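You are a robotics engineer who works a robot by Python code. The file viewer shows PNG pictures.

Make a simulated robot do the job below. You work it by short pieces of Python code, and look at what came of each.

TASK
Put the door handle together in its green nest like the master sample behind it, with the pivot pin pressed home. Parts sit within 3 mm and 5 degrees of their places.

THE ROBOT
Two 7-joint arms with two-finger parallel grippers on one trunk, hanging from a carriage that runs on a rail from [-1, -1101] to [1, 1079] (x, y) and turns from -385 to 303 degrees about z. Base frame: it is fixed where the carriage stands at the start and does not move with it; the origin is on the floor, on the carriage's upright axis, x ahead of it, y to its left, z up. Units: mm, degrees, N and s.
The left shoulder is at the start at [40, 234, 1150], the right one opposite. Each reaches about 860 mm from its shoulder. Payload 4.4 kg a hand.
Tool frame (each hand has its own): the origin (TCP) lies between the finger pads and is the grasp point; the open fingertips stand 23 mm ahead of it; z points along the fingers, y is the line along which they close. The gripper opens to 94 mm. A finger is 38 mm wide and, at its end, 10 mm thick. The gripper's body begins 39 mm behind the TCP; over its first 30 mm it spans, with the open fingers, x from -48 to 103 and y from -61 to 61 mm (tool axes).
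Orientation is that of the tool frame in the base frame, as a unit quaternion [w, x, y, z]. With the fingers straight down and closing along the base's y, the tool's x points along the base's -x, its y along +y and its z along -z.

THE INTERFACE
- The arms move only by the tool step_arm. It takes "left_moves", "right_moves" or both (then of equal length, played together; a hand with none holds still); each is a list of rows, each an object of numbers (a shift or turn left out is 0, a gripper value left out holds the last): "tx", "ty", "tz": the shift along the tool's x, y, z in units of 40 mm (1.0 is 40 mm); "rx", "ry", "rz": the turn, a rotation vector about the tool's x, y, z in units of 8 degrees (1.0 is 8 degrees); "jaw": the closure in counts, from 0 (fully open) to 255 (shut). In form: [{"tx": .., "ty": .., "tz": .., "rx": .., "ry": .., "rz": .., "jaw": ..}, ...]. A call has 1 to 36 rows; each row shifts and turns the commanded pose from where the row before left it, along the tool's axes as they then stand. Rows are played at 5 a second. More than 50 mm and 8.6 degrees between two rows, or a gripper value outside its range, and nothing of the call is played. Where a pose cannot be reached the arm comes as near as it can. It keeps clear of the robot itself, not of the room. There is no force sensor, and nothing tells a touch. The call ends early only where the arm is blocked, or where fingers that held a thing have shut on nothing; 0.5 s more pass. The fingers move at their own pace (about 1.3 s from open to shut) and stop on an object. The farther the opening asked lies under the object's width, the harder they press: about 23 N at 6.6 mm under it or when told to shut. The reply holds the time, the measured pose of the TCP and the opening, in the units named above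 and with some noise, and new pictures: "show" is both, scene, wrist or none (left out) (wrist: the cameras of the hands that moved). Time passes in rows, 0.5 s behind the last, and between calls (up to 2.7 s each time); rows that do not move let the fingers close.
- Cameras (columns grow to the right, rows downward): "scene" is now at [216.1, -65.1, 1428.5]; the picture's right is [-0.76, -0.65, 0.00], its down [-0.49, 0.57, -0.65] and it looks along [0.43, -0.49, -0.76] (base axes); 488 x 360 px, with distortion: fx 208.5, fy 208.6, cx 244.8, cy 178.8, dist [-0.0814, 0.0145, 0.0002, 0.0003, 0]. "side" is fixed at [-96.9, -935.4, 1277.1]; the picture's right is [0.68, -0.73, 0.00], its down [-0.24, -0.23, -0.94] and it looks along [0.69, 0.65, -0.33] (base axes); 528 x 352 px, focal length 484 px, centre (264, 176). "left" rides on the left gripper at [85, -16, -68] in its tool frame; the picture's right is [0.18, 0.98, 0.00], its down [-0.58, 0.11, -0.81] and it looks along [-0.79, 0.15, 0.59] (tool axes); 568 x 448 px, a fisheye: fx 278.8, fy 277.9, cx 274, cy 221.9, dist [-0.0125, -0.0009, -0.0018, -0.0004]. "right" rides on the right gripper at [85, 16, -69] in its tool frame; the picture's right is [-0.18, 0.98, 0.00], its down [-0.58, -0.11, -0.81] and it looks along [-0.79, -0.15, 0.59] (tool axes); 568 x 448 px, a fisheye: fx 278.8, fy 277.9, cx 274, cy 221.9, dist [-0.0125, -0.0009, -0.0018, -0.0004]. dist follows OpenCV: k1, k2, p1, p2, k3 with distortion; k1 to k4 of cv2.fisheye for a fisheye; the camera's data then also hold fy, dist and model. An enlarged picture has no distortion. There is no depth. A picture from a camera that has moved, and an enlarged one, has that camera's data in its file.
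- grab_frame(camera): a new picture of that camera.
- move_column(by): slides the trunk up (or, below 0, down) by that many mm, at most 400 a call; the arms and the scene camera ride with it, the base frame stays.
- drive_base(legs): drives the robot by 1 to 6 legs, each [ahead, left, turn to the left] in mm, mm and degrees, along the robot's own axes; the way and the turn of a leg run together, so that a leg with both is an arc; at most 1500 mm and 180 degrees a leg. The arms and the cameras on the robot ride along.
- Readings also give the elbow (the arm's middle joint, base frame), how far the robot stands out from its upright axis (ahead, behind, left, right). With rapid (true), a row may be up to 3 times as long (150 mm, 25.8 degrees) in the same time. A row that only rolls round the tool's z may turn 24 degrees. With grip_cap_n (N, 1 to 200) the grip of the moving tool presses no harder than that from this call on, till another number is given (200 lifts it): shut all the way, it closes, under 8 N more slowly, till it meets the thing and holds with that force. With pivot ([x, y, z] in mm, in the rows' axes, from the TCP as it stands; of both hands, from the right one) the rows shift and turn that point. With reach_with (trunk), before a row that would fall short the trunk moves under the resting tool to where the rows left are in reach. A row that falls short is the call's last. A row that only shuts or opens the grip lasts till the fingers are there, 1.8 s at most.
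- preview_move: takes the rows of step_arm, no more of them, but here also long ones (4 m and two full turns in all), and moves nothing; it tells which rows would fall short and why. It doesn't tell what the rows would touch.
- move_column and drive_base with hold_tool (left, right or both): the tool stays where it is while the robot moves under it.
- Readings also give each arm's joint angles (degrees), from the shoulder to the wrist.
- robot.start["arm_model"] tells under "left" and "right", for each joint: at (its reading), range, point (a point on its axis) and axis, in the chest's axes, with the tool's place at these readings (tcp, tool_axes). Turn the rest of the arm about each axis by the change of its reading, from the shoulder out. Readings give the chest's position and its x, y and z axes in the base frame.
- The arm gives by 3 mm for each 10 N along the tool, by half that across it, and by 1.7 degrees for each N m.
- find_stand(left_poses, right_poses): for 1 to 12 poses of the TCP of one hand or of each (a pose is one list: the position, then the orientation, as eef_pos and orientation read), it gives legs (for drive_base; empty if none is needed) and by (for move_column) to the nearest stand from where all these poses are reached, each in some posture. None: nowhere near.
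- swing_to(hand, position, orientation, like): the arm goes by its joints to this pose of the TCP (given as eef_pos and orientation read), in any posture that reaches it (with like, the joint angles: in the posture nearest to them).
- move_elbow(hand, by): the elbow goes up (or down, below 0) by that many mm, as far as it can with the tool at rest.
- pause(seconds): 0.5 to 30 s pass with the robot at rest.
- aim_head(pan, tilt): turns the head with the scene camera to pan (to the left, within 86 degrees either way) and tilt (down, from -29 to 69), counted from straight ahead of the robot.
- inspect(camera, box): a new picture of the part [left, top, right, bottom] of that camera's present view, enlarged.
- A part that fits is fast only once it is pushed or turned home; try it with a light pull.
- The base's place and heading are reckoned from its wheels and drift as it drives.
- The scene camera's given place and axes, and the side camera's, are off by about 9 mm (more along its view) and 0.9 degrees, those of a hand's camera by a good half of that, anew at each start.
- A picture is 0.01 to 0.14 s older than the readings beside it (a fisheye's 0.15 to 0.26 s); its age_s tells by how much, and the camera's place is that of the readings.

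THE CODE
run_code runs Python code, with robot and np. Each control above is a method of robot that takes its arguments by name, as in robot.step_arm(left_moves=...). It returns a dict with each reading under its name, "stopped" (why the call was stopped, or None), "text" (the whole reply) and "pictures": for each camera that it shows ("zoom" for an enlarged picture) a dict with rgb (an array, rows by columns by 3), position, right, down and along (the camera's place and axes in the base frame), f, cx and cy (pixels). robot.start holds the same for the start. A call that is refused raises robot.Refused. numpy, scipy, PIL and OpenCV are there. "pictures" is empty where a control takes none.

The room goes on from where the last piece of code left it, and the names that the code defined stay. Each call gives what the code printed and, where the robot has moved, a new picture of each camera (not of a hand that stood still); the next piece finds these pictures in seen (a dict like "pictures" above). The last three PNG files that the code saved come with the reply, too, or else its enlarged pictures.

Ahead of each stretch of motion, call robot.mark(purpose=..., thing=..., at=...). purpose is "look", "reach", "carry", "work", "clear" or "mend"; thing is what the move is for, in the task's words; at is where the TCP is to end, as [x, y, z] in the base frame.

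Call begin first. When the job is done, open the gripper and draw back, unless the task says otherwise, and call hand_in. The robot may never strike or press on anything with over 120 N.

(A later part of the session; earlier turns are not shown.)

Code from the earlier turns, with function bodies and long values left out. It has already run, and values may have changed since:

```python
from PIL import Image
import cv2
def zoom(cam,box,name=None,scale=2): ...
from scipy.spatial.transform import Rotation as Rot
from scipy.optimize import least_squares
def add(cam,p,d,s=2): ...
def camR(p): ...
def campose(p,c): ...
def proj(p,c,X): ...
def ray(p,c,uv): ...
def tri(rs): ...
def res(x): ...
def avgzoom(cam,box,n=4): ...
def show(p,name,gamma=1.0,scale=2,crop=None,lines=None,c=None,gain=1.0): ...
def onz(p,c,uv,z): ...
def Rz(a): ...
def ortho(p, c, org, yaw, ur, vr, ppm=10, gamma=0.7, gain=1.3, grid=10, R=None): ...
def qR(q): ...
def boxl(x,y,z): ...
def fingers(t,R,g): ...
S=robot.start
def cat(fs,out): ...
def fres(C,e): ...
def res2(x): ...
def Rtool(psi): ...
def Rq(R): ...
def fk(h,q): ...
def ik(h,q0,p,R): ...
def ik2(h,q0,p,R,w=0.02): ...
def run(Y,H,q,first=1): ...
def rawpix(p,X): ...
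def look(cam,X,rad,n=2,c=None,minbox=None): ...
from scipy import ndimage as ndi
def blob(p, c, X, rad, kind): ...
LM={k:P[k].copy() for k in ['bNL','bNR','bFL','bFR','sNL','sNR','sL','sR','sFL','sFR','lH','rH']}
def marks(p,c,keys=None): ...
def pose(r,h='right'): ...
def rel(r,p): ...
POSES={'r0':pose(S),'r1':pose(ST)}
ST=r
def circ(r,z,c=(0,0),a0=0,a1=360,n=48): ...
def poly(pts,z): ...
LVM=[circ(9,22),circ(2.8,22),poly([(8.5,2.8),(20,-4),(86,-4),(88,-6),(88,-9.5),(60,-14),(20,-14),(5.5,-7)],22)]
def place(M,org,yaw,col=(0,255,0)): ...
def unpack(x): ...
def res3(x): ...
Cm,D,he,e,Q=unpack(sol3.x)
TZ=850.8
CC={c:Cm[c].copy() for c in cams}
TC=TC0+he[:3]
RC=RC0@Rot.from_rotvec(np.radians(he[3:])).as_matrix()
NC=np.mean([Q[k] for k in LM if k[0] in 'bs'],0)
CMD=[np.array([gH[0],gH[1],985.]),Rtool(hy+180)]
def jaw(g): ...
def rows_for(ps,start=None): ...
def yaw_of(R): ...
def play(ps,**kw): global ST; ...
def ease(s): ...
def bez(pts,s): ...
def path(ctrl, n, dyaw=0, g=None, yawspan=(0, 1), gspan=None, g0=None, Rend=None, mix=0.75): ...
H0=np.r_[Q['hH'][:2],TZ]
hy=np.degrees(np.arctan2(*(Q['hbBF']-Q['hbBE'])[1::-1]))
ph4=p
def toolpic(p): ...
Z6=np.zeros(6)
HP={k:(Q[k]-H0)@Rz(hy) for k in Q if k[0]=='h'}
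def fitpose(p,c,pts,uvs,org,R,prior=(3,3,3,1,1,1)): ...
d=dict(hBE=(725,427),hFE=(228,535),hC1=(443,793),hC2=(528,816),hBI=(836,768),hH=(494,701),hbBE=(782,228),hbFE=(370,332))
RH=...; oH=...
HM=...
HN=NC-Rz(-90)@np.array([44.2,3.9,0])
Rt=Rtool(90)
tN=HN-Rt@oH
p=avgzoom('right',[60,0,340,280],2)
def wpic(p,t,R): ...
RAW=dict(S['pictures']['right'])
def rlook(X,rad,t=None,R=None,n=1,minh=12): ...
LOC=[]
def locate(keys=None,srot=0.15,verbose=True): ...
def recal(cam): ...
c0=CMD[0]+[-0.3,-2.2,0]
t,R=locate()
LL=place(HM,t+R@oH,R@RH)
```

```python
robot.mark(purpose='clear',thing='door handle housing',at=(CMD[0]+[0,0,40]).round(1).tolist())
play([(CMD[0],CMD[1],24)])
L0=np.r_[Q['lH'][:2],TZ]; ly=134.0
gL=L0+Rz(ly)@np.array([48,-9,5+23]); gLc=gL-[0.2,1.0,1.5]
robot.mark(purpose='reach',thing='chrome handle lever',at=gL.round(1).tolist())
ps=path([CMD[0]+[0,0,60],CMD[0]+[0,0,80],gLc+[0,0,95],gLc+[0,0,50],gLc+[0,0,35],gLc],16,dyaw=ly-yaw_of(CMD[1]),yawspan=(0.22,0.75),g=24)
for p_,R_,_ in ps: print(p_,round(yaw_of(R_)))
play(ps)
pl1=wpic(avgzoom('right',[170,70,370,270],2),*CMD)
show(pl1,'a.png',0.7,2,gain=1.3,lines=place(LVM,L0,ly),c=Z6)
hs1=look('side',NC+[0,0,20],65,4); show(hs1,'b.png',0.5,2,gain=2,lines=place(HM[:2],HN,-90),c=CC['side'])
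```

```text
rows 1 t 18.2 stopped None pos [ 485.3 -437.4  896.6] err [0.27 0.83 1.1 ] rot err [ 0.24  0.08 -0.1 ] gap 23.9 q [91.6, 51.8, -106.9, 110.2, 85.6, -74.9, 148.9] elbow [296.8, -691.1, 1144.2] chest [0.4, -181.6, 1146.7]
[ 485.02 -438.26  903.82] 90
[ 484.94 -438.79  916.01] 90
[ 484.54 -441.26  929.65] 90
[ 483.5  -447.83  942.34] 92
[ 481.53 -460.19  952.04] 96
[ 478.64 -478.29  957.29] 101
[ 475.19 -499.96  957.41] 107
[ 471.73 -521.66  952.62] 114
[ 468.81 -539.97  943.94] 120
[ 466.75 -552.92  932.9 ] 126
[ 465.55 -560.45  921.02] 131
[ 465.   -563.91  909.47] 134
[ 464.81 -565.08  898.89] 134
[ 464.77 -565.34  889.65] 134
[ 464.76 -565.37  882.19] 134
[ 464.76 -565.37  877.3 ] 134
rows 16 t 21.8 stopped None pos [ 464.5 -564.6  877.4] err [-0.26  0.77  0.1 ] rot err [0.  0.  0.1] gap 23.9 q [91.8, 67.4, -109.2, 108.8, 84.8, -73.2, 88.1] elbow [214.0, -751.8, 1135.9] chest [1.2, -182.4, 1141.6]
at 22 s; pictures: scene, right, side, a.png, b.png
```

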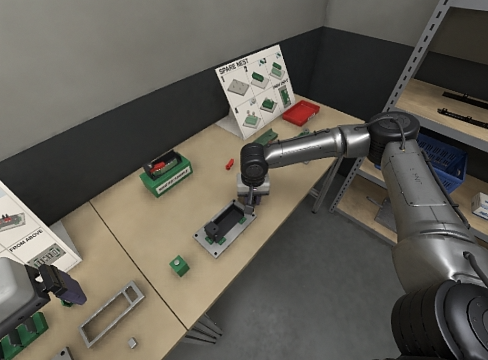

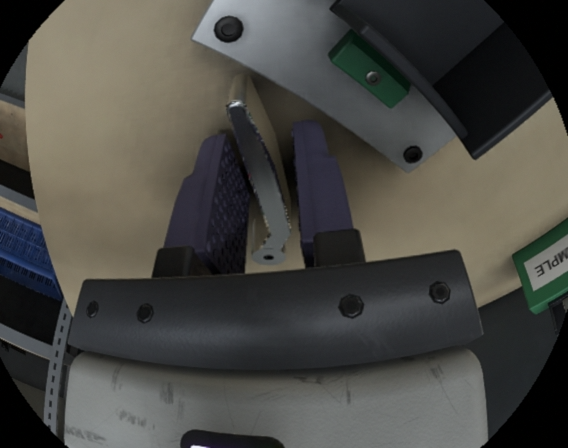

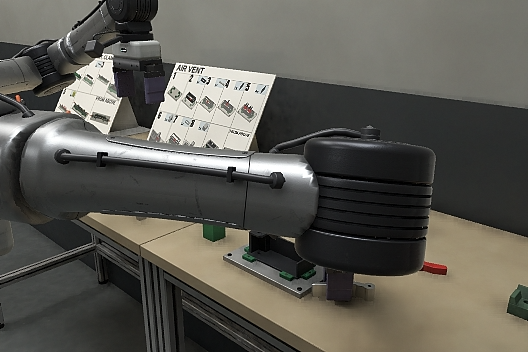

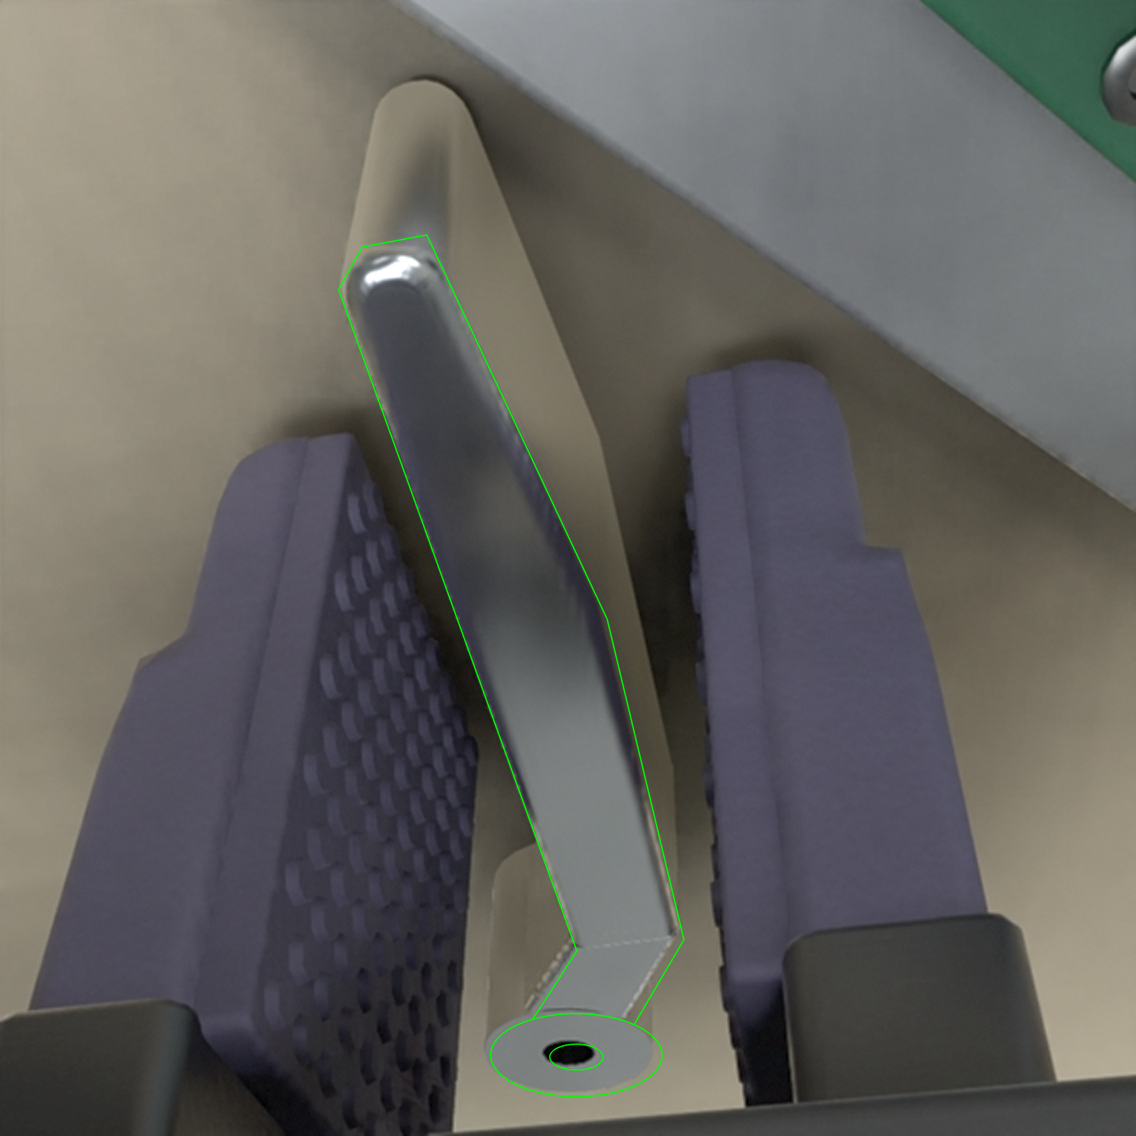

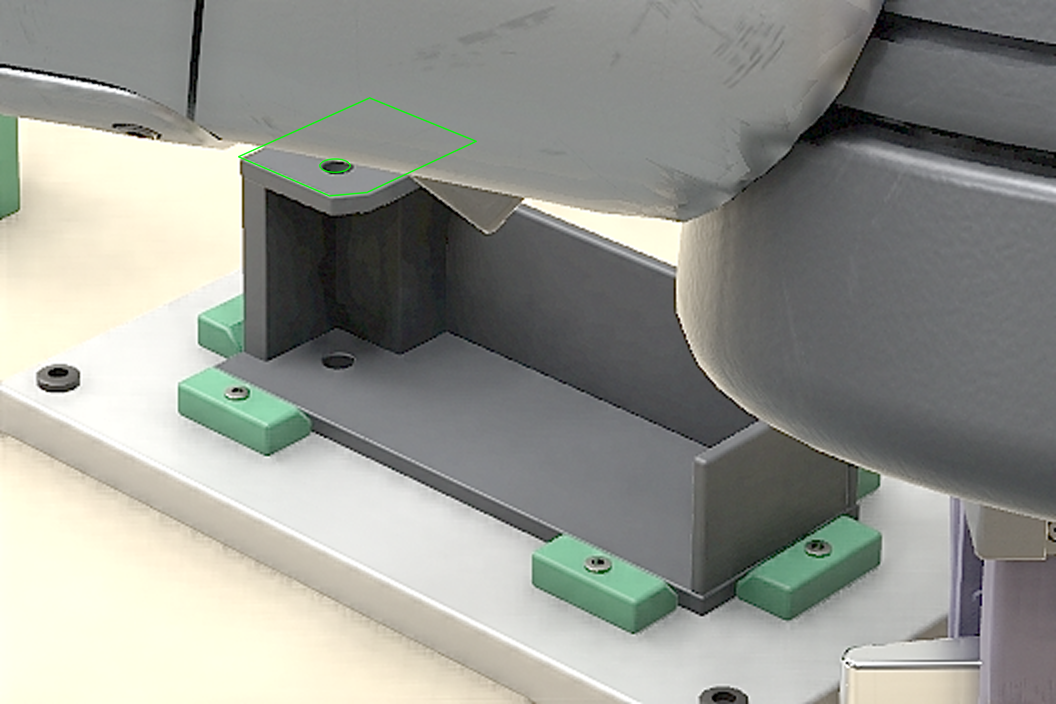

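```python
fh=onz(hs1,CC['side'],np.array((338,360))/2,864.8); print('floor hole',fh)
for k,uv in dict(corner=(336,327),endwall=(267,359),block=(400,353),blockback=(447,331)).items(): print(k,(onz(hs1,CC['side'],np.array(uv)/2,864.8)-fh)@Rz(-90))
recal('scene'); recal('left')
def edgepts(p,c,L,w=4,step=None,pol=0,ch=None,minc=3,sg=0.8):
    # strongest edge along the normal of the projected curve; returns 3D points, pixels, normals, contrast
    a=np.asarray(p['rgb'],float); a=255*(a/255)**0.6
    a=ndi.gaussian_filter(a,(sg,sg,0)); L=np.asarray(L)
    M=(L[1:]+L[:-1])/2; uv=proj(p,c,M); T=proj(p,c,L[1:])-proj(p,c,L[:-1]); T/=np.linalg.norm(T,axis=1)[:,None]; N=np.c_[-T[:,1],T[:,0]]
    s=np.arange(-w,w+.01,.25); XY=uv[:,None]+s[None,:,None]*N[:,None]-0.5
    pr=np.stack([ndi.map_coordinates(a[...,k],[XY[...,1],XY[...,0]],order=3,mode='nearest') for k in range(3)],-1)
    g=np.gradient(pr,.25,axis=1)
    g=np.linalg.norm(g,axis=2)/1.73 if pol==0 else pol*(g@(np.ones(3)/3 if ch is None else np.array(ch)))
    j=g.argmax(1); con=g.max(1); ok=(j>0)&(j<len(s)-1)&(con>minc)
    return M[ok],(uv+s[j][:,None]*N)[ok],N[ok],con[ok]
def fitcirc(p,c,X,r,w=4,a0=0,a1=360,freeR=True,pol=0,minc=1.5,ch=None,Rm=np.eye(3)):
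    X=np.array(X,float)
    for it,ww in enumerate((w,max(2,w/2),2)):
        M,uv,N,con=edgepts(p,c,circ(r,0,a0=a0,a1=a1,n=73)@Rm.T+X,ww,pol=pol,minc=minc,ch=ch); U=(M-X)/r
        if len(M)<12: return None,None,None
        f=lambda x:np.r_[((proj(p,c,X+Rm@np.r_[x[:2],0]+U*(r+x[2]))-uv)*N).sum(1),x[2]*(0.01 if freeR else 1000)]
        s=least_squares(f,np.zeros(3),loss='cauchy',f_scale=0.6); X=X+Rm@np.r_[s.x[:2],0]; r=r+s.x[2]
    return X,r,np.median(np.abs(s.fun))
def roofhole(X0,camsu=('side','scene','left'),tiles=True):
    rs=[];T=[]
    for cam in camsu:
        p=look(cam,X0,22,3)
        if p is None: continue
        ppm=p['f']/np.linalg.norm(X0-p['position'])
        X,r,e=fitcirc(p,CC[cam],X0,2.9,w=max(3,0.8*ppm),pol=1,minc=0.3)
        print(cam,X,r,e)
        if X is not None: rs.append(ray(p,CC[cam],proj(p,CC[cam],X)))
        T.append(ortho(p,CC[cam],X0,-90,(-18,16),(-14,20),10,0.6,1.8,5))
    if tiles: Image.fromarray(np.hstack(T)).save('b.png')
    return tri(rs) if len(rs)>1 else None
RHole=roofhole(HN+[0,0,44]); print(RHole)
t,R=locate(['bNR','bFR','sR','lH'])
print('lever in tool',(L0-t)@R)
dy=((L0-t)@R)[1]+9
tg=CMD[0]+CMD[1][:,1]*dy
play([(tg,CMD[1],14),(tg,CMD[1],0),(tg,CMD[1],0)])
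tLg,RLg=locate(['bNR','bFR','sR'])
pl2=wpic(avgzoom('right',[170,70,370,270],2),tLg,RLg)
show(pl2,'a.png',0.7,2,gain=1.3,lines=place(LVM,L0,ly),c=Z6)
```

```text
floor hole [ 461.1 -397.2  864.8]
corner [-9.37  9.16  0.  ]
endwall [-9.95 -8.93  0.  ]
block [ 6.57 10.04  0.  ]
blockback [ 7.07 22.58  0.  ]
recal scene [ 0.19 -0.14 -0.07 -0.   -0.04 -0.03] 6 0.0552
recal left [ 0.23  0.16 -0.81  0.03 -0.01 -0.01] 10 0.1152
side [ 461.23 -397.08  904.8 ] 2.93271359777652 0.24486572808474483
scene [ 461.36 -397.15  904.8 ] 2.993932503483852 0.23516600693058676
left [ 461.42 -397.02  904.8 ] 2.960507983604896 0.02590821410493588
[ 461.36 -397.07  904.77]
locate: true-cmd [-0.44  1.96  1.3  -0.03 -0.01  0.18] {'bNR': 0.05, 'bFR': 0.03, 'sR': 0.07, 'lH': 0.02}
lever in tool [-49.09  -9.35  27.82]
rows 3 t 23.2 stopped None pos [ 464.5 -564.6  877.2] err [-0.01  1.01 -0.1 ] rot err [0.  0.  0.1] gap 9.7 q [91.7, 67.4, -109.2, 108.7, 84.8, -73.2, 88.0] elbow [214.0, -751.8, 1135.9] chest [1.2, -182.4, 1141.6]
locate: true-cmd [-0.09  2.23  0.43 -0.01 -0.01  0.17] {'bNR': 0.05, 'bFR': 0.04, 'sR': 0.05}
at 23 s; pictures: scene, right, side, b.png, a.png
```

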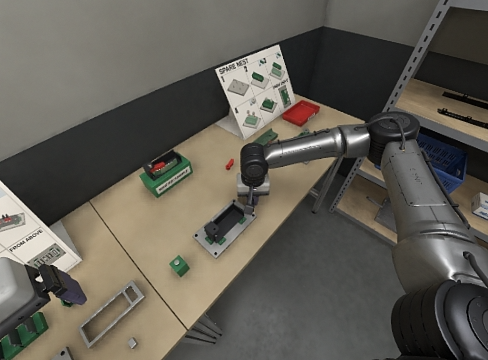

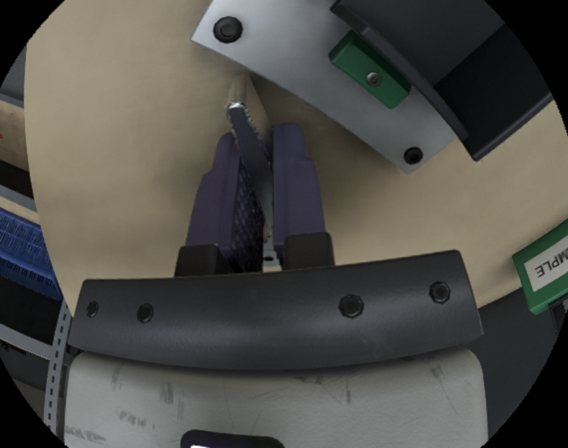

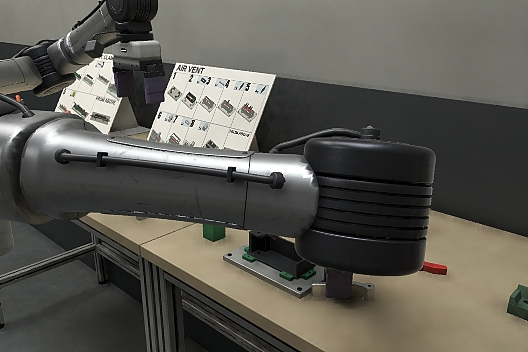

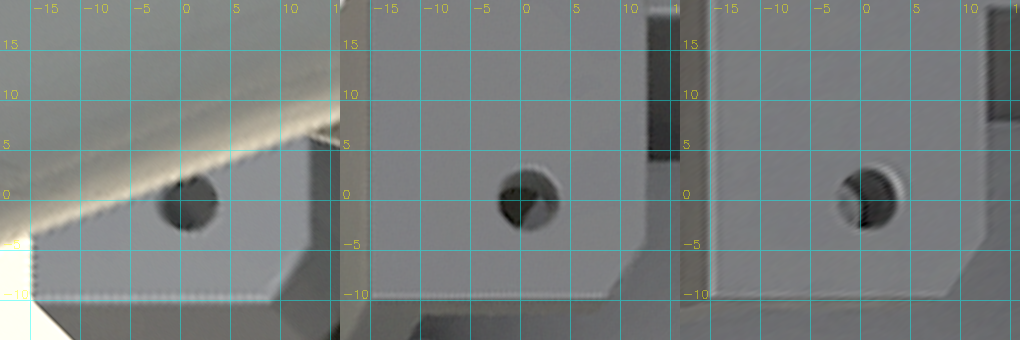

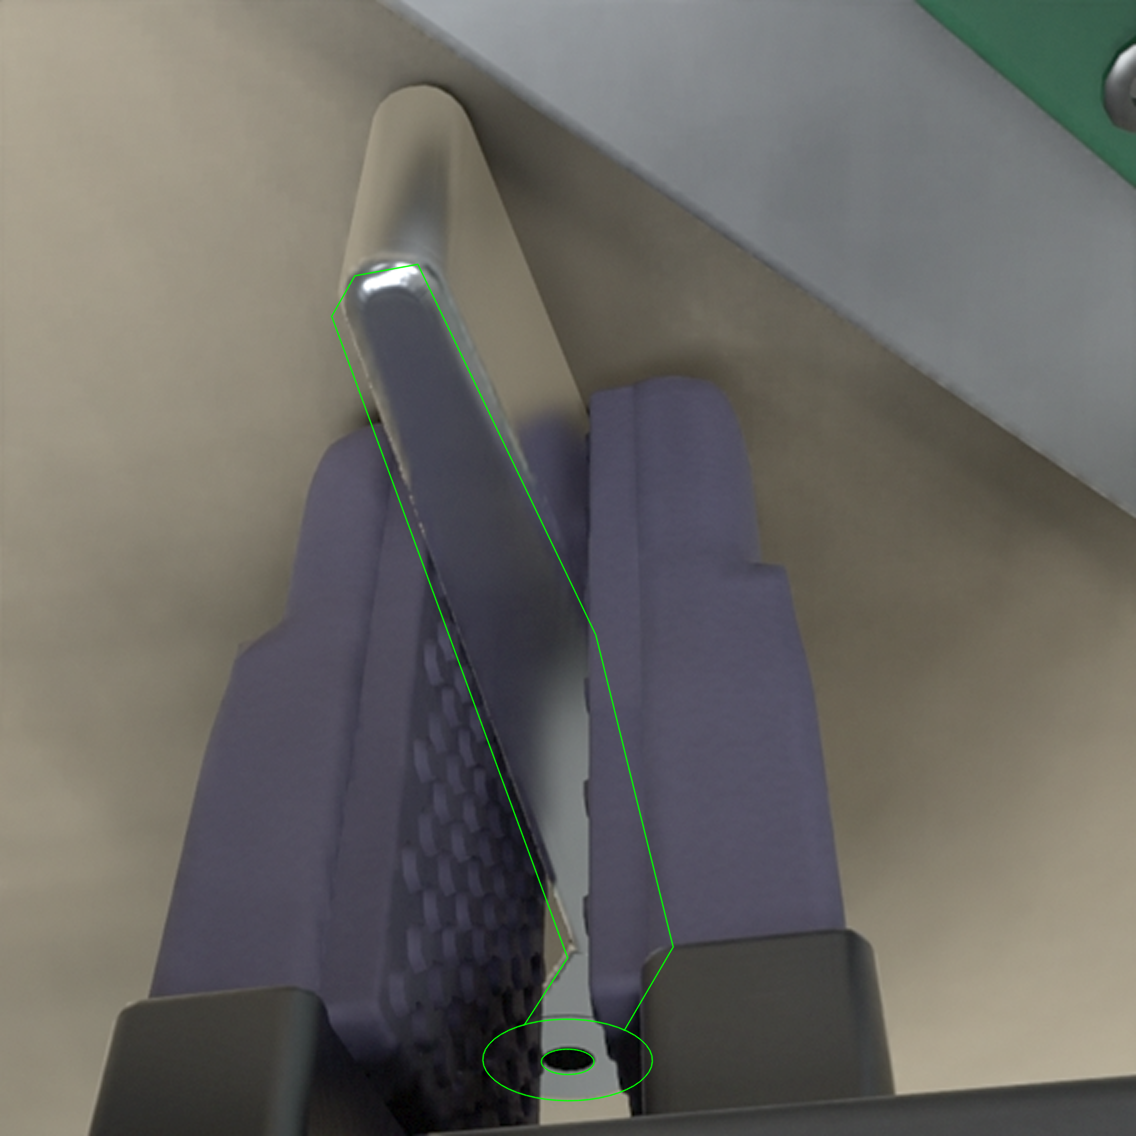

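```python
HN=np.r_[RHole[:2],860.8]; RHN=Rz(-90)
oL=np.array([-49.1,-9.3,27.4]); RL=np.diag([1.,-1,-1])
HB=[((-15.6,104),(-17.9,25.7),(0,4)),((-15.6,-9.5),(-9.7,25.7),(4,40)),((-9.5,7),(9.5,25.7),(4,40)),((-15.6,12),(-9.7,25.7),(40,44)),((7,104),(22.7,25.7),(4,35.5)),((101,104),(-17.9,25.7),(4,29.5)),
    ((-13,12),(-30,-18.5),(0,7.5)),((75,100),(-30,-18.5),(0,7.5)),((104,116),(-9,17),(0,7.5)),((-47,134),(-46,54),(-10,0))]
def dens(L,st=2):
    return np.vstack([np.linspace(a,b,max(2,int(np.linalg.norm(b-a)/st)+1)) for l in L for a,b in zip(l[:-1],l[1:])])
def solid(M,h): 
    o=dens([M[0],M[2]]); return np.vstack([np.c_[o[:,:2],np.full(len(o),z)] for z in np.linspace(0,h,8)])
def clear(X,boxes=HB):
    Y=(X-HN)@RHN; ds=[]
    for b in boxes:
        b=np.array(b); q=np.maximum(b[:,0]-Y,Y-b[:,1]); ds.append((np.linalg.norm(np.maximum(q,0),axis=1)+np.minimum(q.max(1),0)).min())
    return round(min(ds),1),int(np.argmin(ds))
def fpts(g): return dens(boxl((-19,19),(g/2,g/2+10),(3,23))+boxl((-19,19),(-g/2,-g/2-10),(3,23))+boxl((-19,19),(g/2,g/2+13.5),(-28,3))+boxl((-19,19),(-g/2,-g/2-13.5),(-28,3)))
def toolfor(off,yaw,o,Rp):
    R=RHN@Rz(yaw)@Rp.T; return HN+RHN@np.array(off,float)-R@o,R
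DC=np.array([0.1,2.0,1.5])   # true minus commanded
tA,RA=toolfor([4,-5,4+5.5],-2,oL,RL); tA-=DC
tB=toolfor([9,-40,4+6],-2,oL,RL)[0]-DC
psL=path([CMD[0]+[0,0,70],CMD[0]+[-10,0,85],tB+[-15,-40,75],tB+[-10,0,25],tB+[0,0,0],tA],26,dyaw=yaw_of(RA)-yaw_of(CMD[1]),yawspan=(0.1,0.8),Rend=RA,mix=0.6)
SL=solid(LVM,22)@RL.T+oL
for (p_,R_,_),row in zip(psL,rows_for(psL)): print(p_,round(yaw_of(R_)),round(row['rz']*8,1),clear(SL@R_.T+p_+DC),clear(fpts(10)@R_.T+p_+DC))
```

```text
[ 464.46 -565.61  884.59] 134 0.0 (np.float64(4.4), 9) (np.float64(8.7), 9)
[ 464.21 -565.53  893.15] 134 0.0 (np.float64(7.8), 9) (np.float64(13.7), 9)
[ 463.61 -565.23  902.41] 136 -1.6 (np.float64(16.4), 9) (np.float64(21.7), 9)
[ 462.44 -564.48  911.83] 140 -4.7 (np.float64(25.9), 9) (np.float64(30.5), 9)
[ 460.52 -562.99  920.93] 146 -5.7 (np.float64(35.2), 9) (np.float64(38.0), 5)
[ 457.69 -560.46  929.29] 153 -6.6 (np.float64(43.6), 9) (np.float64(39.4), 5)
[ 453.85 -556.63  936.56] 160 -7.4 (np.float64(48.7), 5) (np.float64(41.3), 5)
[ 449.07 -551.32  942.43] 168 -8.0 (np.float64(49.2), 5) (np.float64(43.6), 5)
[ 443.5  -544.5   946.69] 177 -8.5 (np.float64(46.9), 4) (np.float64(43.7), 5)
[ 437.42 -536.29  949.18] 185 -8.9 (np.float64(39.5), 4) (np.float64(40.9), 5)
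[ 431.22 -526.97  949.83] 195 -9.1 (np.float64(30.0), 4) (np.float64(38.3), 5)
[ 425.3  -516.93  948.66] 204 -9.2 (np.float64(26.5), 4) (np.float64(37.0), 5)
[ 420.08 -506.64  945.8 ] 213 -9.2 (np.float64(25.1), 4) (np.float64(34.1), 5)
[ 415.89 -496.59  941.51] 222 -9.0 (np.float64(25.3), 4) (np.float64(30.3), 5)
[ 412.99 -487.24  936.11] 231 -8.7 (np.float64(27.4), 4) (np.float64(29.4), 5)
[ 411.53 -478.93  930.01] 239 -8.2 (np.float64(22.4), 3) (np.float64(29.5), 5)
[ 411.51 -471.9   923.64] 246 -7.7 (np.float64(13.9), 3) (np.float64(28.1), 5)
[ 412.85 -466.22  917.43] 253 -7.0 (np.float64(10.1), 3) (np.float64(25.0), 5)
[ 415.38 -461.87  911.75] 260 -6.1 (np.float64(9.6), 3) (np.float64(22.1), 7)
[ 418.88 -458.68  906.87] 265 -5.1 (np.float64(9.9), 3) (np.float64(17.1), 7)
[ 423.09 -456.43  902.96] 268 -3.3 (np.float64(8.6), 3) (np.float64(13.2), 7)
[ 427.74 -454.87  900.05] 268 0.0 (np.float64(5.9), 6) (np.float64(10.3), 7)
[ 432.56 -453.79  898.1 ] 268 0.0 (np.float64(3.9), 6) (np.float64(8.3), 7)
[ 437.27 -452.98  896.93] 268 0.0 (np.float64(2.7), 6) (np.float64(7.4), 7)
[ 441.6  -452.34  896.37] 268 0.0 (np.float64(2.2), 7) (np.float64(7.2), 7)
[ 445.25 -451.82  896.2 ] 268 0.0 (np.float64(2.0), 7) (np.float64(7.3), 7)
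at 23 s; pictures: none, as the robot has not moved
```

```python
tA=tA+[0,0,1]; tB=tB+[0,0,1]
psL=path([CMD[0]+[0,0,60],CMD[0]+[-10,0,72],tB+[-15,-40,62],tB+[-10,0,22],tB+[0,0,0],tA],27,dyaw=yaw_of(RA)-yaw_of(CMD[1]),yawspan=(0.06,0.8),Rend=RA,mix=0.6)
print(max(abs(r_['rz'])*8 for r_ in rows_for(psL)),[float(clear(SL@R_.T+p_+DC)[0]) for p_,R_,_ in psL])
assert min(clear(SL@R_.T+p_+DC)[0] for p_,R_,_ in psL)>2.5
robot.mark(purpose='carry',thing='chrome handle lever into the housing',at=toolfor([0,0,4],-2,oL,RL)[0].round(1).tolist())
play(psL)
t,R=locate()
print('lever',(t+R@oL-HN)@RHN,np.degrees(Rot.from_matrix(RHN.T@R@RL).as_rotvec()))
recal('scene'); recal('left')
LL=place(LVM,t+R@oL,R@RL)+place(HM[:2],HN,-90,(255,255,0))
pl3=wpic(avgzoom('right',[170,70,370,270],2),t,R)
show(pl3,'a.png',0.7,2,gain=1.3,lines=LL,c=Z6)
show(look('side',HN+[0,-20,22],45),'b.png',0.7,2,gain=1.3,lines=LL,c=CC['side'])
show(look('scene',HN+[0,-20,22],50),'c.png',0.7,2,gain=1.3,lines=LL,c=CC['scene'])
```

```text
8.37856 [4.4, 6.1, 13.1, 20.9, 28.7, 35.9, 42.2, 46.5, 42.8, 34.5, 23.0, 18.0, 17.7, 19.7, 23.6, 28.2, 18.2, 12.3, 10.2, 10.0, 9.9, 7.9, 5.4, 4.5, 3.6, 3.1, 3.0]
rows 27 t 29.0 stopped None pos [ 445.4 -451.   899.1] err [0.15 0.82 1.9 ] rot err [ 0.    0.16 -0.11] gap 9.7 q [92.9, 56.9, -109.4, 118.1, 83.4, -74.4, -25.9] elbow [272.7, -713.8, 1150.5] chest [0.7, -181.9, 1149.2]
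locate: true-cmd [-0.77 -1.01  1.5  -0.03  0.08 -0.06] {'bFR': 0.13, 'sNR': 0.09, 'sR': 0.16}
lever [ 7.03 -5.86 10.46] [-0.08 -0.03 -2.06]
recal scene [-0.12 -0.17 -0.51  0.01 -0.01 -0.03] 5 0.044399999999999995
recal left [ 0.2   0.13 -0.72  0.05 -0.05  0.02] 8 0.1332
at 29 s; pictures: scene, right, side, a.png, b.png, c.png
```

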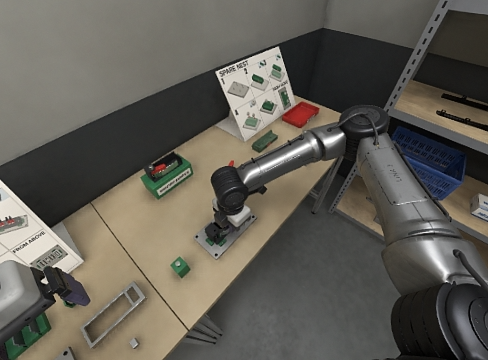

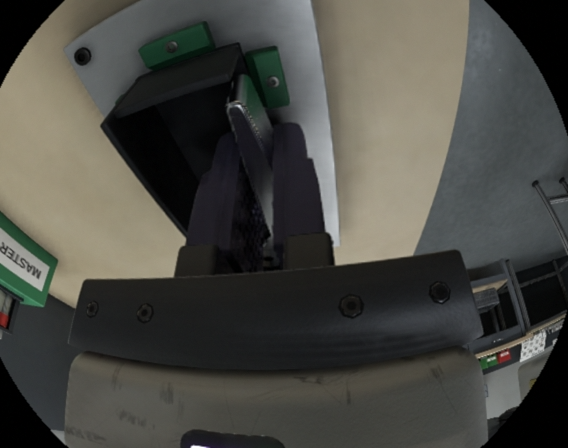

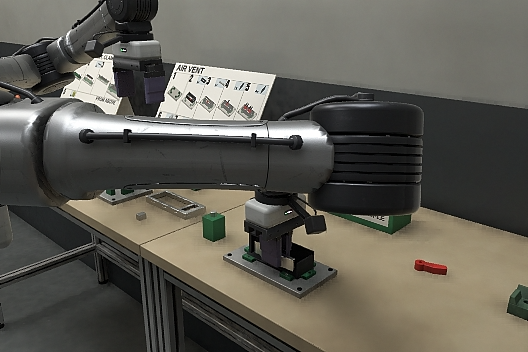

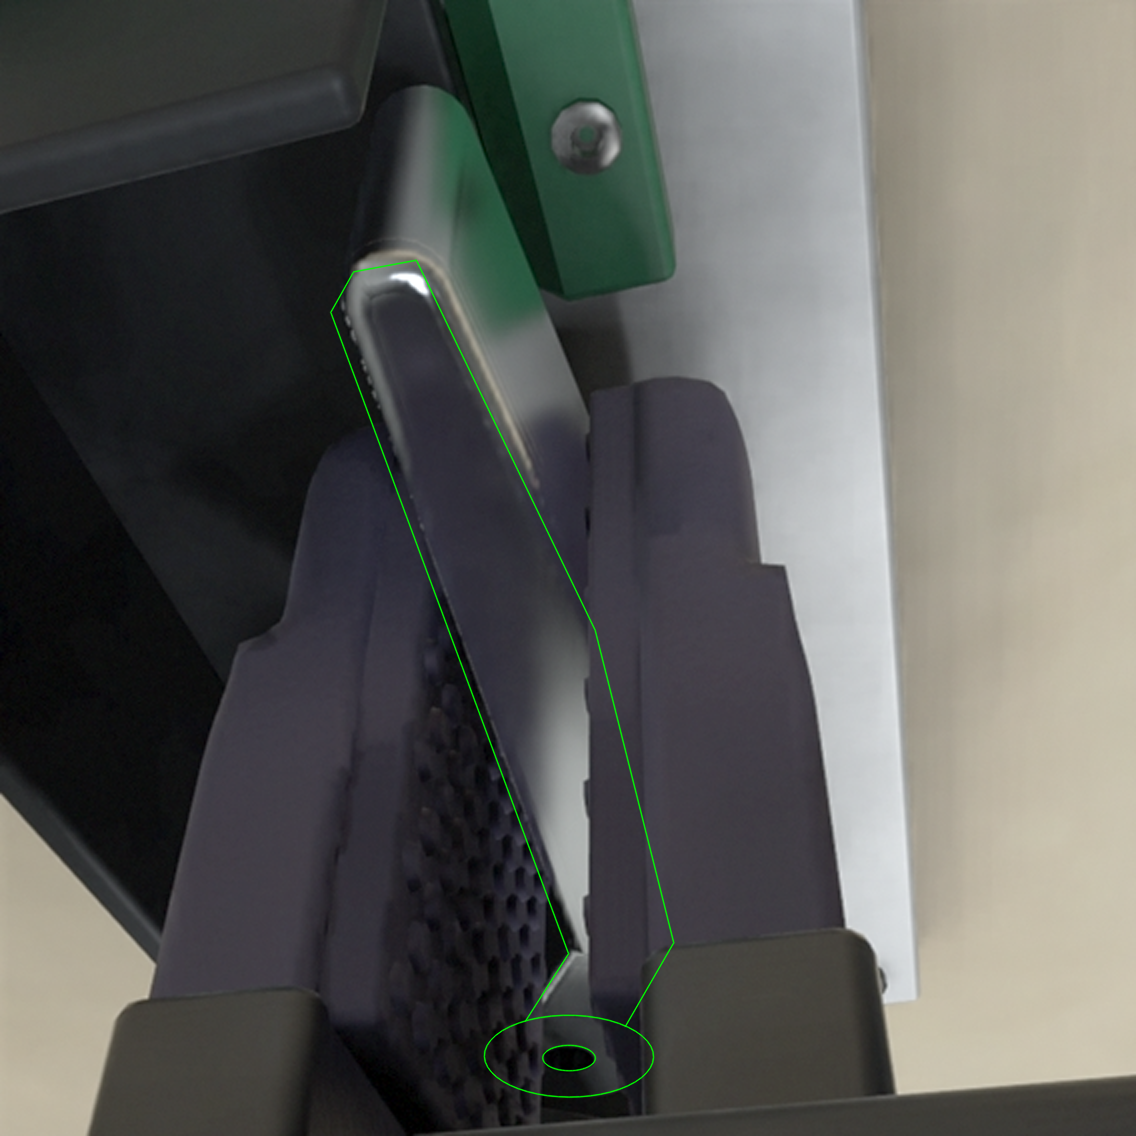

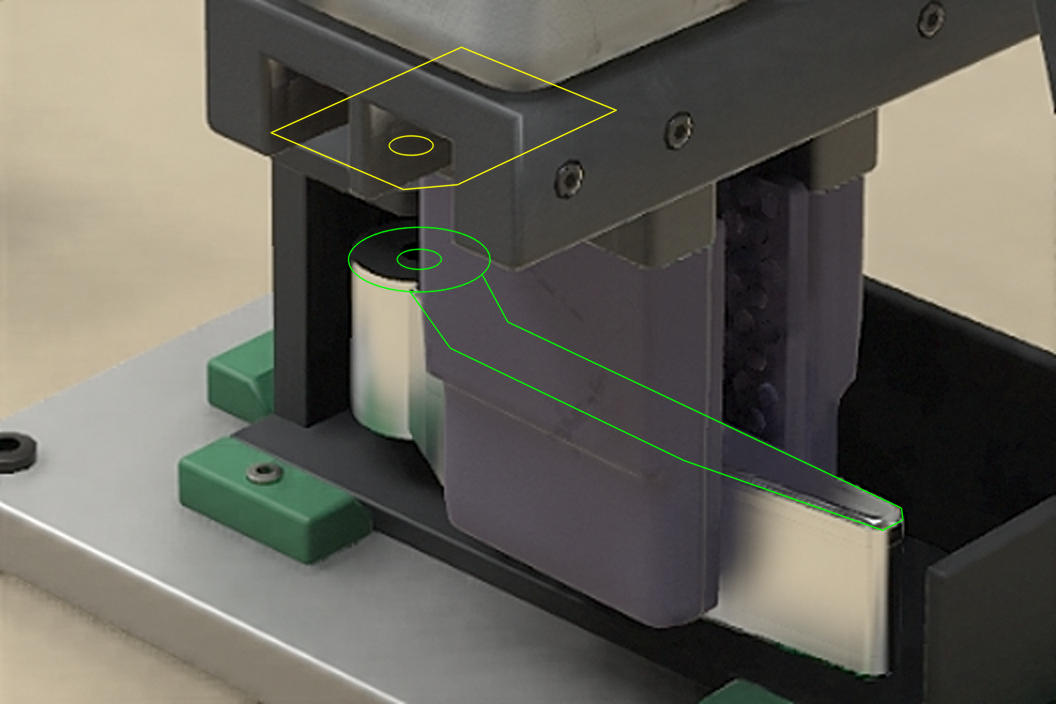

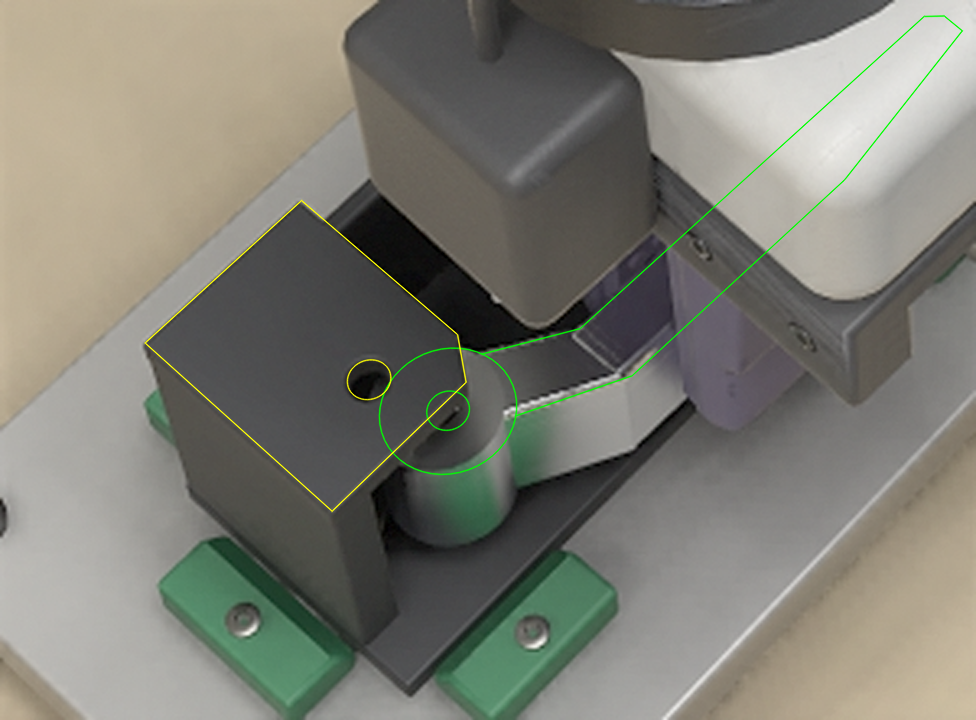

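```python
def hitbox(o,X,b):
    d=X-o; b=np.array(b,float)
    with np.errstate(divide='ignore',invalid='ignore'):
        t1=(b[:,0]-o)/d; t2=(b[:,1]-o)/d
    tn=np.minimum(t1,t2).max(1); tf=np.maximum(t1,t2).min(1)
    return (tn<tf)&(tn<1-1.5/np.linalg.norm(d,axis=1))&(tf>0)
def visible(o,X,hand=None,m=0.7):
    v=np.ones(len(X),bool); gm=np.array([-m,m])
    for b in HB[1:-1]: v&=~hitbox((o-HN)@RHN,(X-HN)@RHN,np.array(b)+gm)
    if hand:
        t,R,g=hand
        for b in (((-19,19),(g/2,g/2+13.5),(-39,23)),((-19,19),(-g/2-13.5,-g/2),(-39,23)),((-24,24),(-50,50),(-120,-26)),((-50,-20),(-20,20),(-120,-38))):
            v&=~hitbox((o-t)@R,(X-t)@R,np.array(b)+gm*2)
    return v
def hubcurves(o,X,h,r=9,zlo=2.5,top=False,bot=True,armdir=-110):
    a=np.degrees(np.arctan2(*(o-X)[1::-1])); L=[]
    ok=lambda an:abs((an-armdir+180)%360-180)>48
    for s in (-90,90):
        if ok(a+s):
            u=Rz(a+s)[:,0]*r; L.append(np.array([u+[0,0,z] for z in np.linspace(zlo,h-zlo,16)]))
    an=[x for x in np.linspace(a-80,a+80,33)]
    for z,use in ((0,bot),(h,top)):
        if use:
            for x,y in zip(an[:-1],an[1:]):
                if ok(x) and ok(y): L.append(circ(r,z,a0=x,a1=y,n=2))
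    return L
def fithub(views,X,h,hand=None,top=False,bot=True,zs=1.0,out='a.png',w0=1.2):
    X=np.array(X,float); X00=X.copy()
    for wmm in (w0,0.7,0.45):
        E=[]
        for p,c in views:
            o=campose(p,c)[0]; ppm=p['f']/((X-o)@campose(p,c)[1][:,2]); Ms=[];
            a=np.asarray(p['rgb'],float)
            cur=hubcurves(o,X,h,top=top,bot=bot)
            segs=[l for l in cur if len(l)>2]; arcs=[l for l in cur if len(l)==2]
            # join arc pieces
            J=[]
            for l in arcs:
                if J and np.allclose(J[-1][-1],l[0]): J[-1]=np.vstack([J[-1],l[1:]])
                else: J.append(l)
            for l in segs+J:
                M,uv,N,con=edgepts(p,c,l+X,max(2,wmm*ppm),minc=1.0)
                v=visible(o,M,hand) if len(M) else np.zeros(0,bool)
                if v.any(): E.append((p,c,M[v]-X,uv[v],N[v],ppm))
        f=lambda x:np.r_[np.concatenate([((np.atleast_2d(proj(p,c,M+x))-uv)*N).sum(1)/ppm/0.12 for p,c,M,uv,N,ppm in E]),(x-X00)/[2,2,zs]]
        s=least_squares(f,X,loss='cauchy'); X=s.x
    print('hub',(X-HN)@RHN,[(len(M),round(float(np.median(((np.atleast_2d(proj(p,c,M+X))-uv)*N).sum(1)/ppm)),2)) for p,c,M,uv,N,ppm in E])
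    T=[]
    for p,c in views:
        a=np.clip(255*(1.5*np.asarray(p['rgb'],float)/255)**.6,0,255).astype(np.uint8).copy()
        for p_,c_,M,uv,N,ppm in E:
            if p_ is p:
                for u in np.atleast_2d(proj(p,c,M+X)): cv2.circle(a,(int((u[0]-.5)*16),int((u[1]-.5)*16)),10,(0,255,0),-1,cv2.LINE_AA,4)
        uv=proj(p,c,X+[0,0,h/2]).astype(int); a=np.pad(a,((300,300),(300,300),(0,0)))
        ppm=p['f']/((X-campose(p,c)[0])@campose(p,c)[1][:,2]); k=int(min(290,22*ppm))
        T.append(cv2.resize(a[uv[1]+300-k:uv[1]+300+k,uv[0]+300-k:uv[0]+300+k],(440,440),interpolation=cv2.INTER_CUBIC))
    Image.fromarray(np.hstack(T)).save(out)
    return X
def views3(X,rad=26,cs=('side','scene','left')): return [(look(c,X,rad,3),CC[c]) for c in cs]
Xh=t+R@oL; vw=views3(Xh+[0,0,14])
Xh=fithub(vw,Xh,22,(t,R,10))
```

```text
Traceback (most recent call last):
  File "code34", line 61, in <module>
    Xh=fithub(vw,Xh,22,(t,R,10))
  File "code34", line 42, in fithub
    M,uv,N,con=edgepts(p,c,l+X,max(2,wmm*ppm),minc=1.0)
               ~~~~~~~^^^^^^^^^^^^^^^^^^^^^^^^^^^^^^^^^
  File "code31", line 8, in edgepts
    M=(L[1:]+L[:-1])/2; uv=proj(p,c,M); T=proj(p,c,L[1:])-proj(p,c,L[:-1]); T/=np.linalg.norm(T,axis=1)[:,None]; N=np.c_[-T[:,1],T[:,0]]
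                                                                               ~~~~~~~~~~~~~~^^^^^^^^^^
numpy.exceptions.AxisError: axis 1 is out of bounds for array of dimension 1
at 29 s; pictures: 268_zoom.png, 269_zoom.png, 270_zoom.png
```

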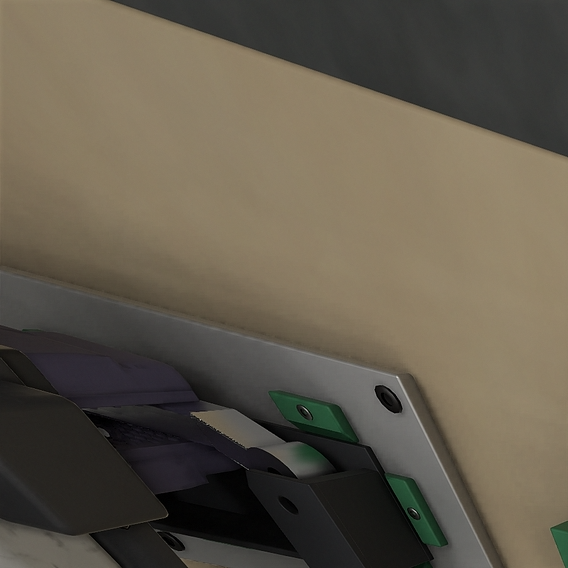

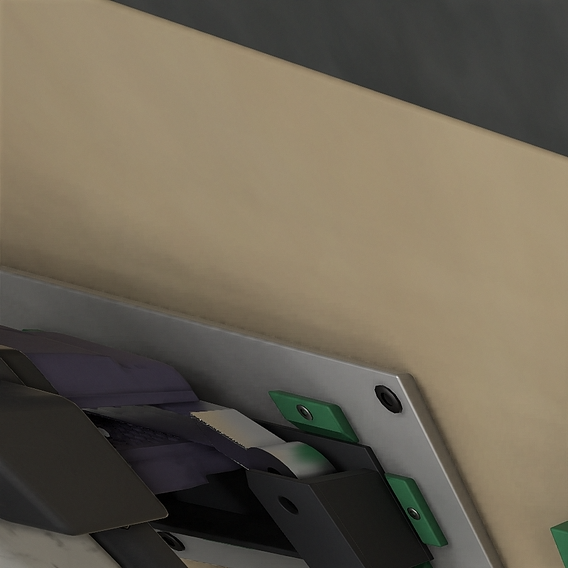

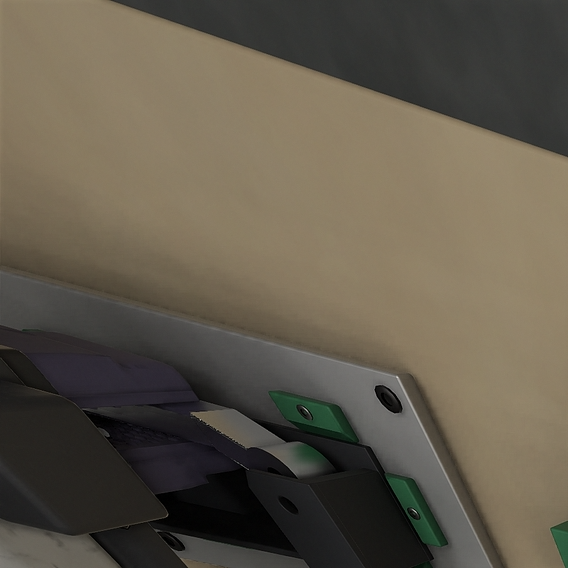

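```python
_edgepts=edgepts
def edgepts(p,c,L,*a,**k):
    L=np.asarray(L)
    if len(L)==2: L=np.array([L[0],(L[0]+L[1])/2,L[1]])
    return _edgepts(p,c,L,*a,**k)
Xh=fithub(vw,t+R@oL,22,(t,R,10))
Xh2=fithub(vw[:2],t+R@oL,22,(t,R,10),out='a.png')
Xh=fithub(vw,t+R@oL,22,(t,R,10))
```

```text
hub [ 7.85 -6.09  9.7 ] [(8, 0.01), (10, -0.07), (2, -0.04), (17, 0.15), (12, 0.03), (17, -0.11)]
hub [ 6.26 -4.36 10.7 ] [(6, 0.09), (11, -0.07), (27, 0.04)]
hub [ 7.85 -6.09  9.7 ] [(8, 0.01), (10, -0.07), (2, -0.04), (17, 0.15), (12, 0.03), (17, -0.11)]
at 29 s; pictures: a.png
```

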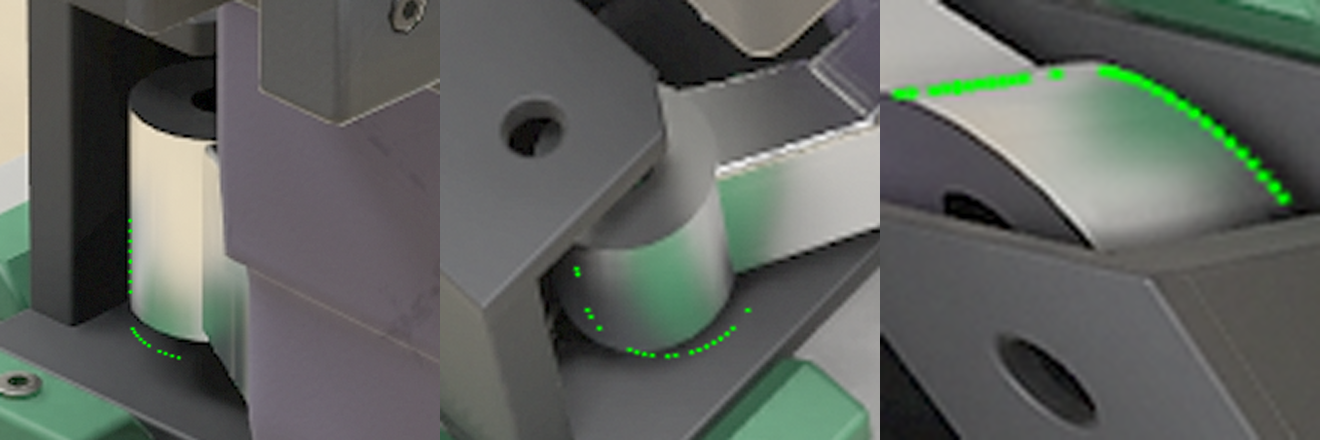

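```python
for st in ([7,-5.5,11.2],[6.3,-4.4,11],[7.5,-5.8,11.8]):
    Xh=fithub(vw,HN+RHN@np.array(st),22,(t,R,10),top=True,w0=1.5)
print('in tool',(Xh-t)@R)
```

```text
hub [ 6.27 -4.21 10.56] [(6, 0.21), (11, -0.04), (27, -0.0), (18, 0.06), (5, 0.32), (9, -0.26), (7, -0.39)]
hub [ 6.27 -4.21 10.55] [(6, 0.21), (11, -0.03), (27, -0.0), (18, 0.06), (5, 0.34), (9, -0.27), (7, -0.4)]
hub [ 7.87 -6.1  11.97] [(6, 0.01), (11, -0.01), (1, 0.36), (9, 0.12), (8, 0.14), (13, -0.02)]
in tool [-48.25  -9.08  25.89]
at 29 s; pictures: a.png
```

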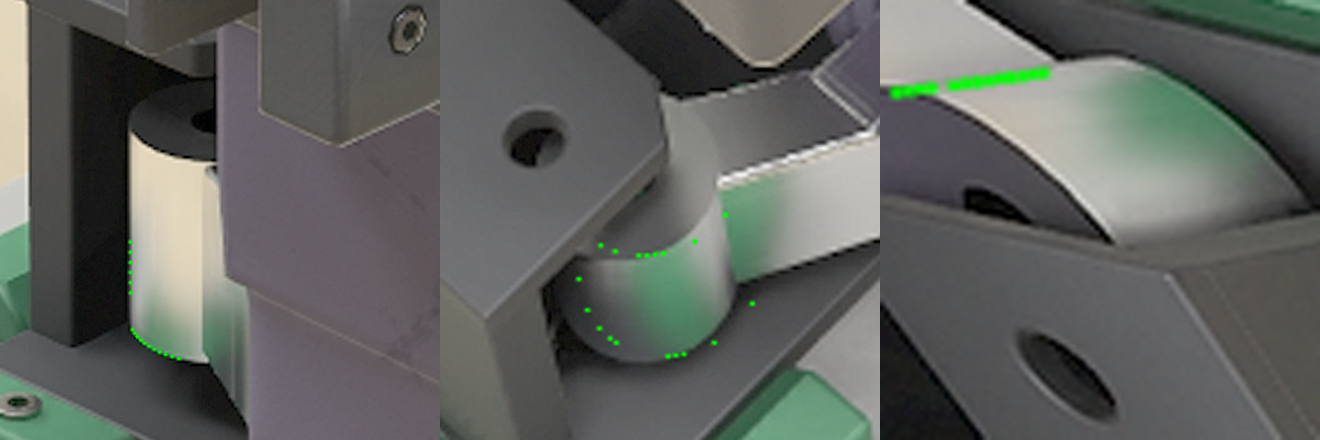

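```python
Xh=HN+RHN@np.array([6.27,-4.21,10.56])
def tiles(views,X,lines,out='a.png',half=22,gamma=.6,gain=1.5,size=440):
    T=[]
    for p,c in views:
        ppm=p['f']/((X-campose(p,c)[0])@campose(p,c)[1][:,2]); uv=proj(p,c,X); sc=size/(2*half*ppm)
        a=np.clip(255*(gain*np.asarray(p['rgb'],float)/255)**gamma,0,255).astype(np.uint8)
        Mx=np.array([[sc,0,size/2-.5-sc*(uv[0]-.5)],[0,sc,size/2-.5-sc*(uv[1]-.5)]]); a=cv2.warpAffine(a,Mx,(size,size),flags=cv2.INTER_CUBIC)
        for L,col in lines:
            for u in (np.atleast_2d(proj(p,c,dens([L],1.0)))-uv)*sc+size/2-.5:
                if abs(u).max()<5000: cv2.circle(a,(int(u[0]*16),int(u[1]*16)),12,col,-1,cv2.LINE_AA,4)
        T.append(a)
    Image.fromarray(np.hstack(T)).save(out)
tiles(vw,Xh+[0,0,16],place(LVM+[circ(9,0)],Xh,-92)+place(HM[:2],HN,-90,(255,255,0)))
t2,R2=locate(srot=1.0)
print('lever',(t2+R2@oL-HN)@RHN,np.degrees(Rot.from_matrix(RHN.T@R2@RL).as_rotvec()))
NM=[circ(4.5,LM[k][2],LM[k][:2]) if k[0]=='b' else circ(2.3,LM[k][2],LM[k][:2]) for k in LM if k[0] in 'bs']+[poly([(415.3,-350.5),(515.3,-350.5),(515.3,-530.4),(415.3,-530.4),(415.3,-350.5)],860.8)]
pw=wpic(avgzoom('right',[130,30,360,260],2),t,R)
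show(pw,'b.png',0.6,2,gain=1.3,lines=[(l,(255,0,0)) for l in NM]+place(HM,HN,-90,(255,255,0)),c=Z6)
```

```text
locate: true-cmd [-0.89 -0.72  0.81 -0.24 -0.43 -0.21] {'bFR': 0.02, 'sNR': 0.01, 'sR': 0.04}
lever [ 6.87 -5.6   9.69] [ 0.44 -0.23 -2.21]
at 29 s; pictures: a.png, b.png
```

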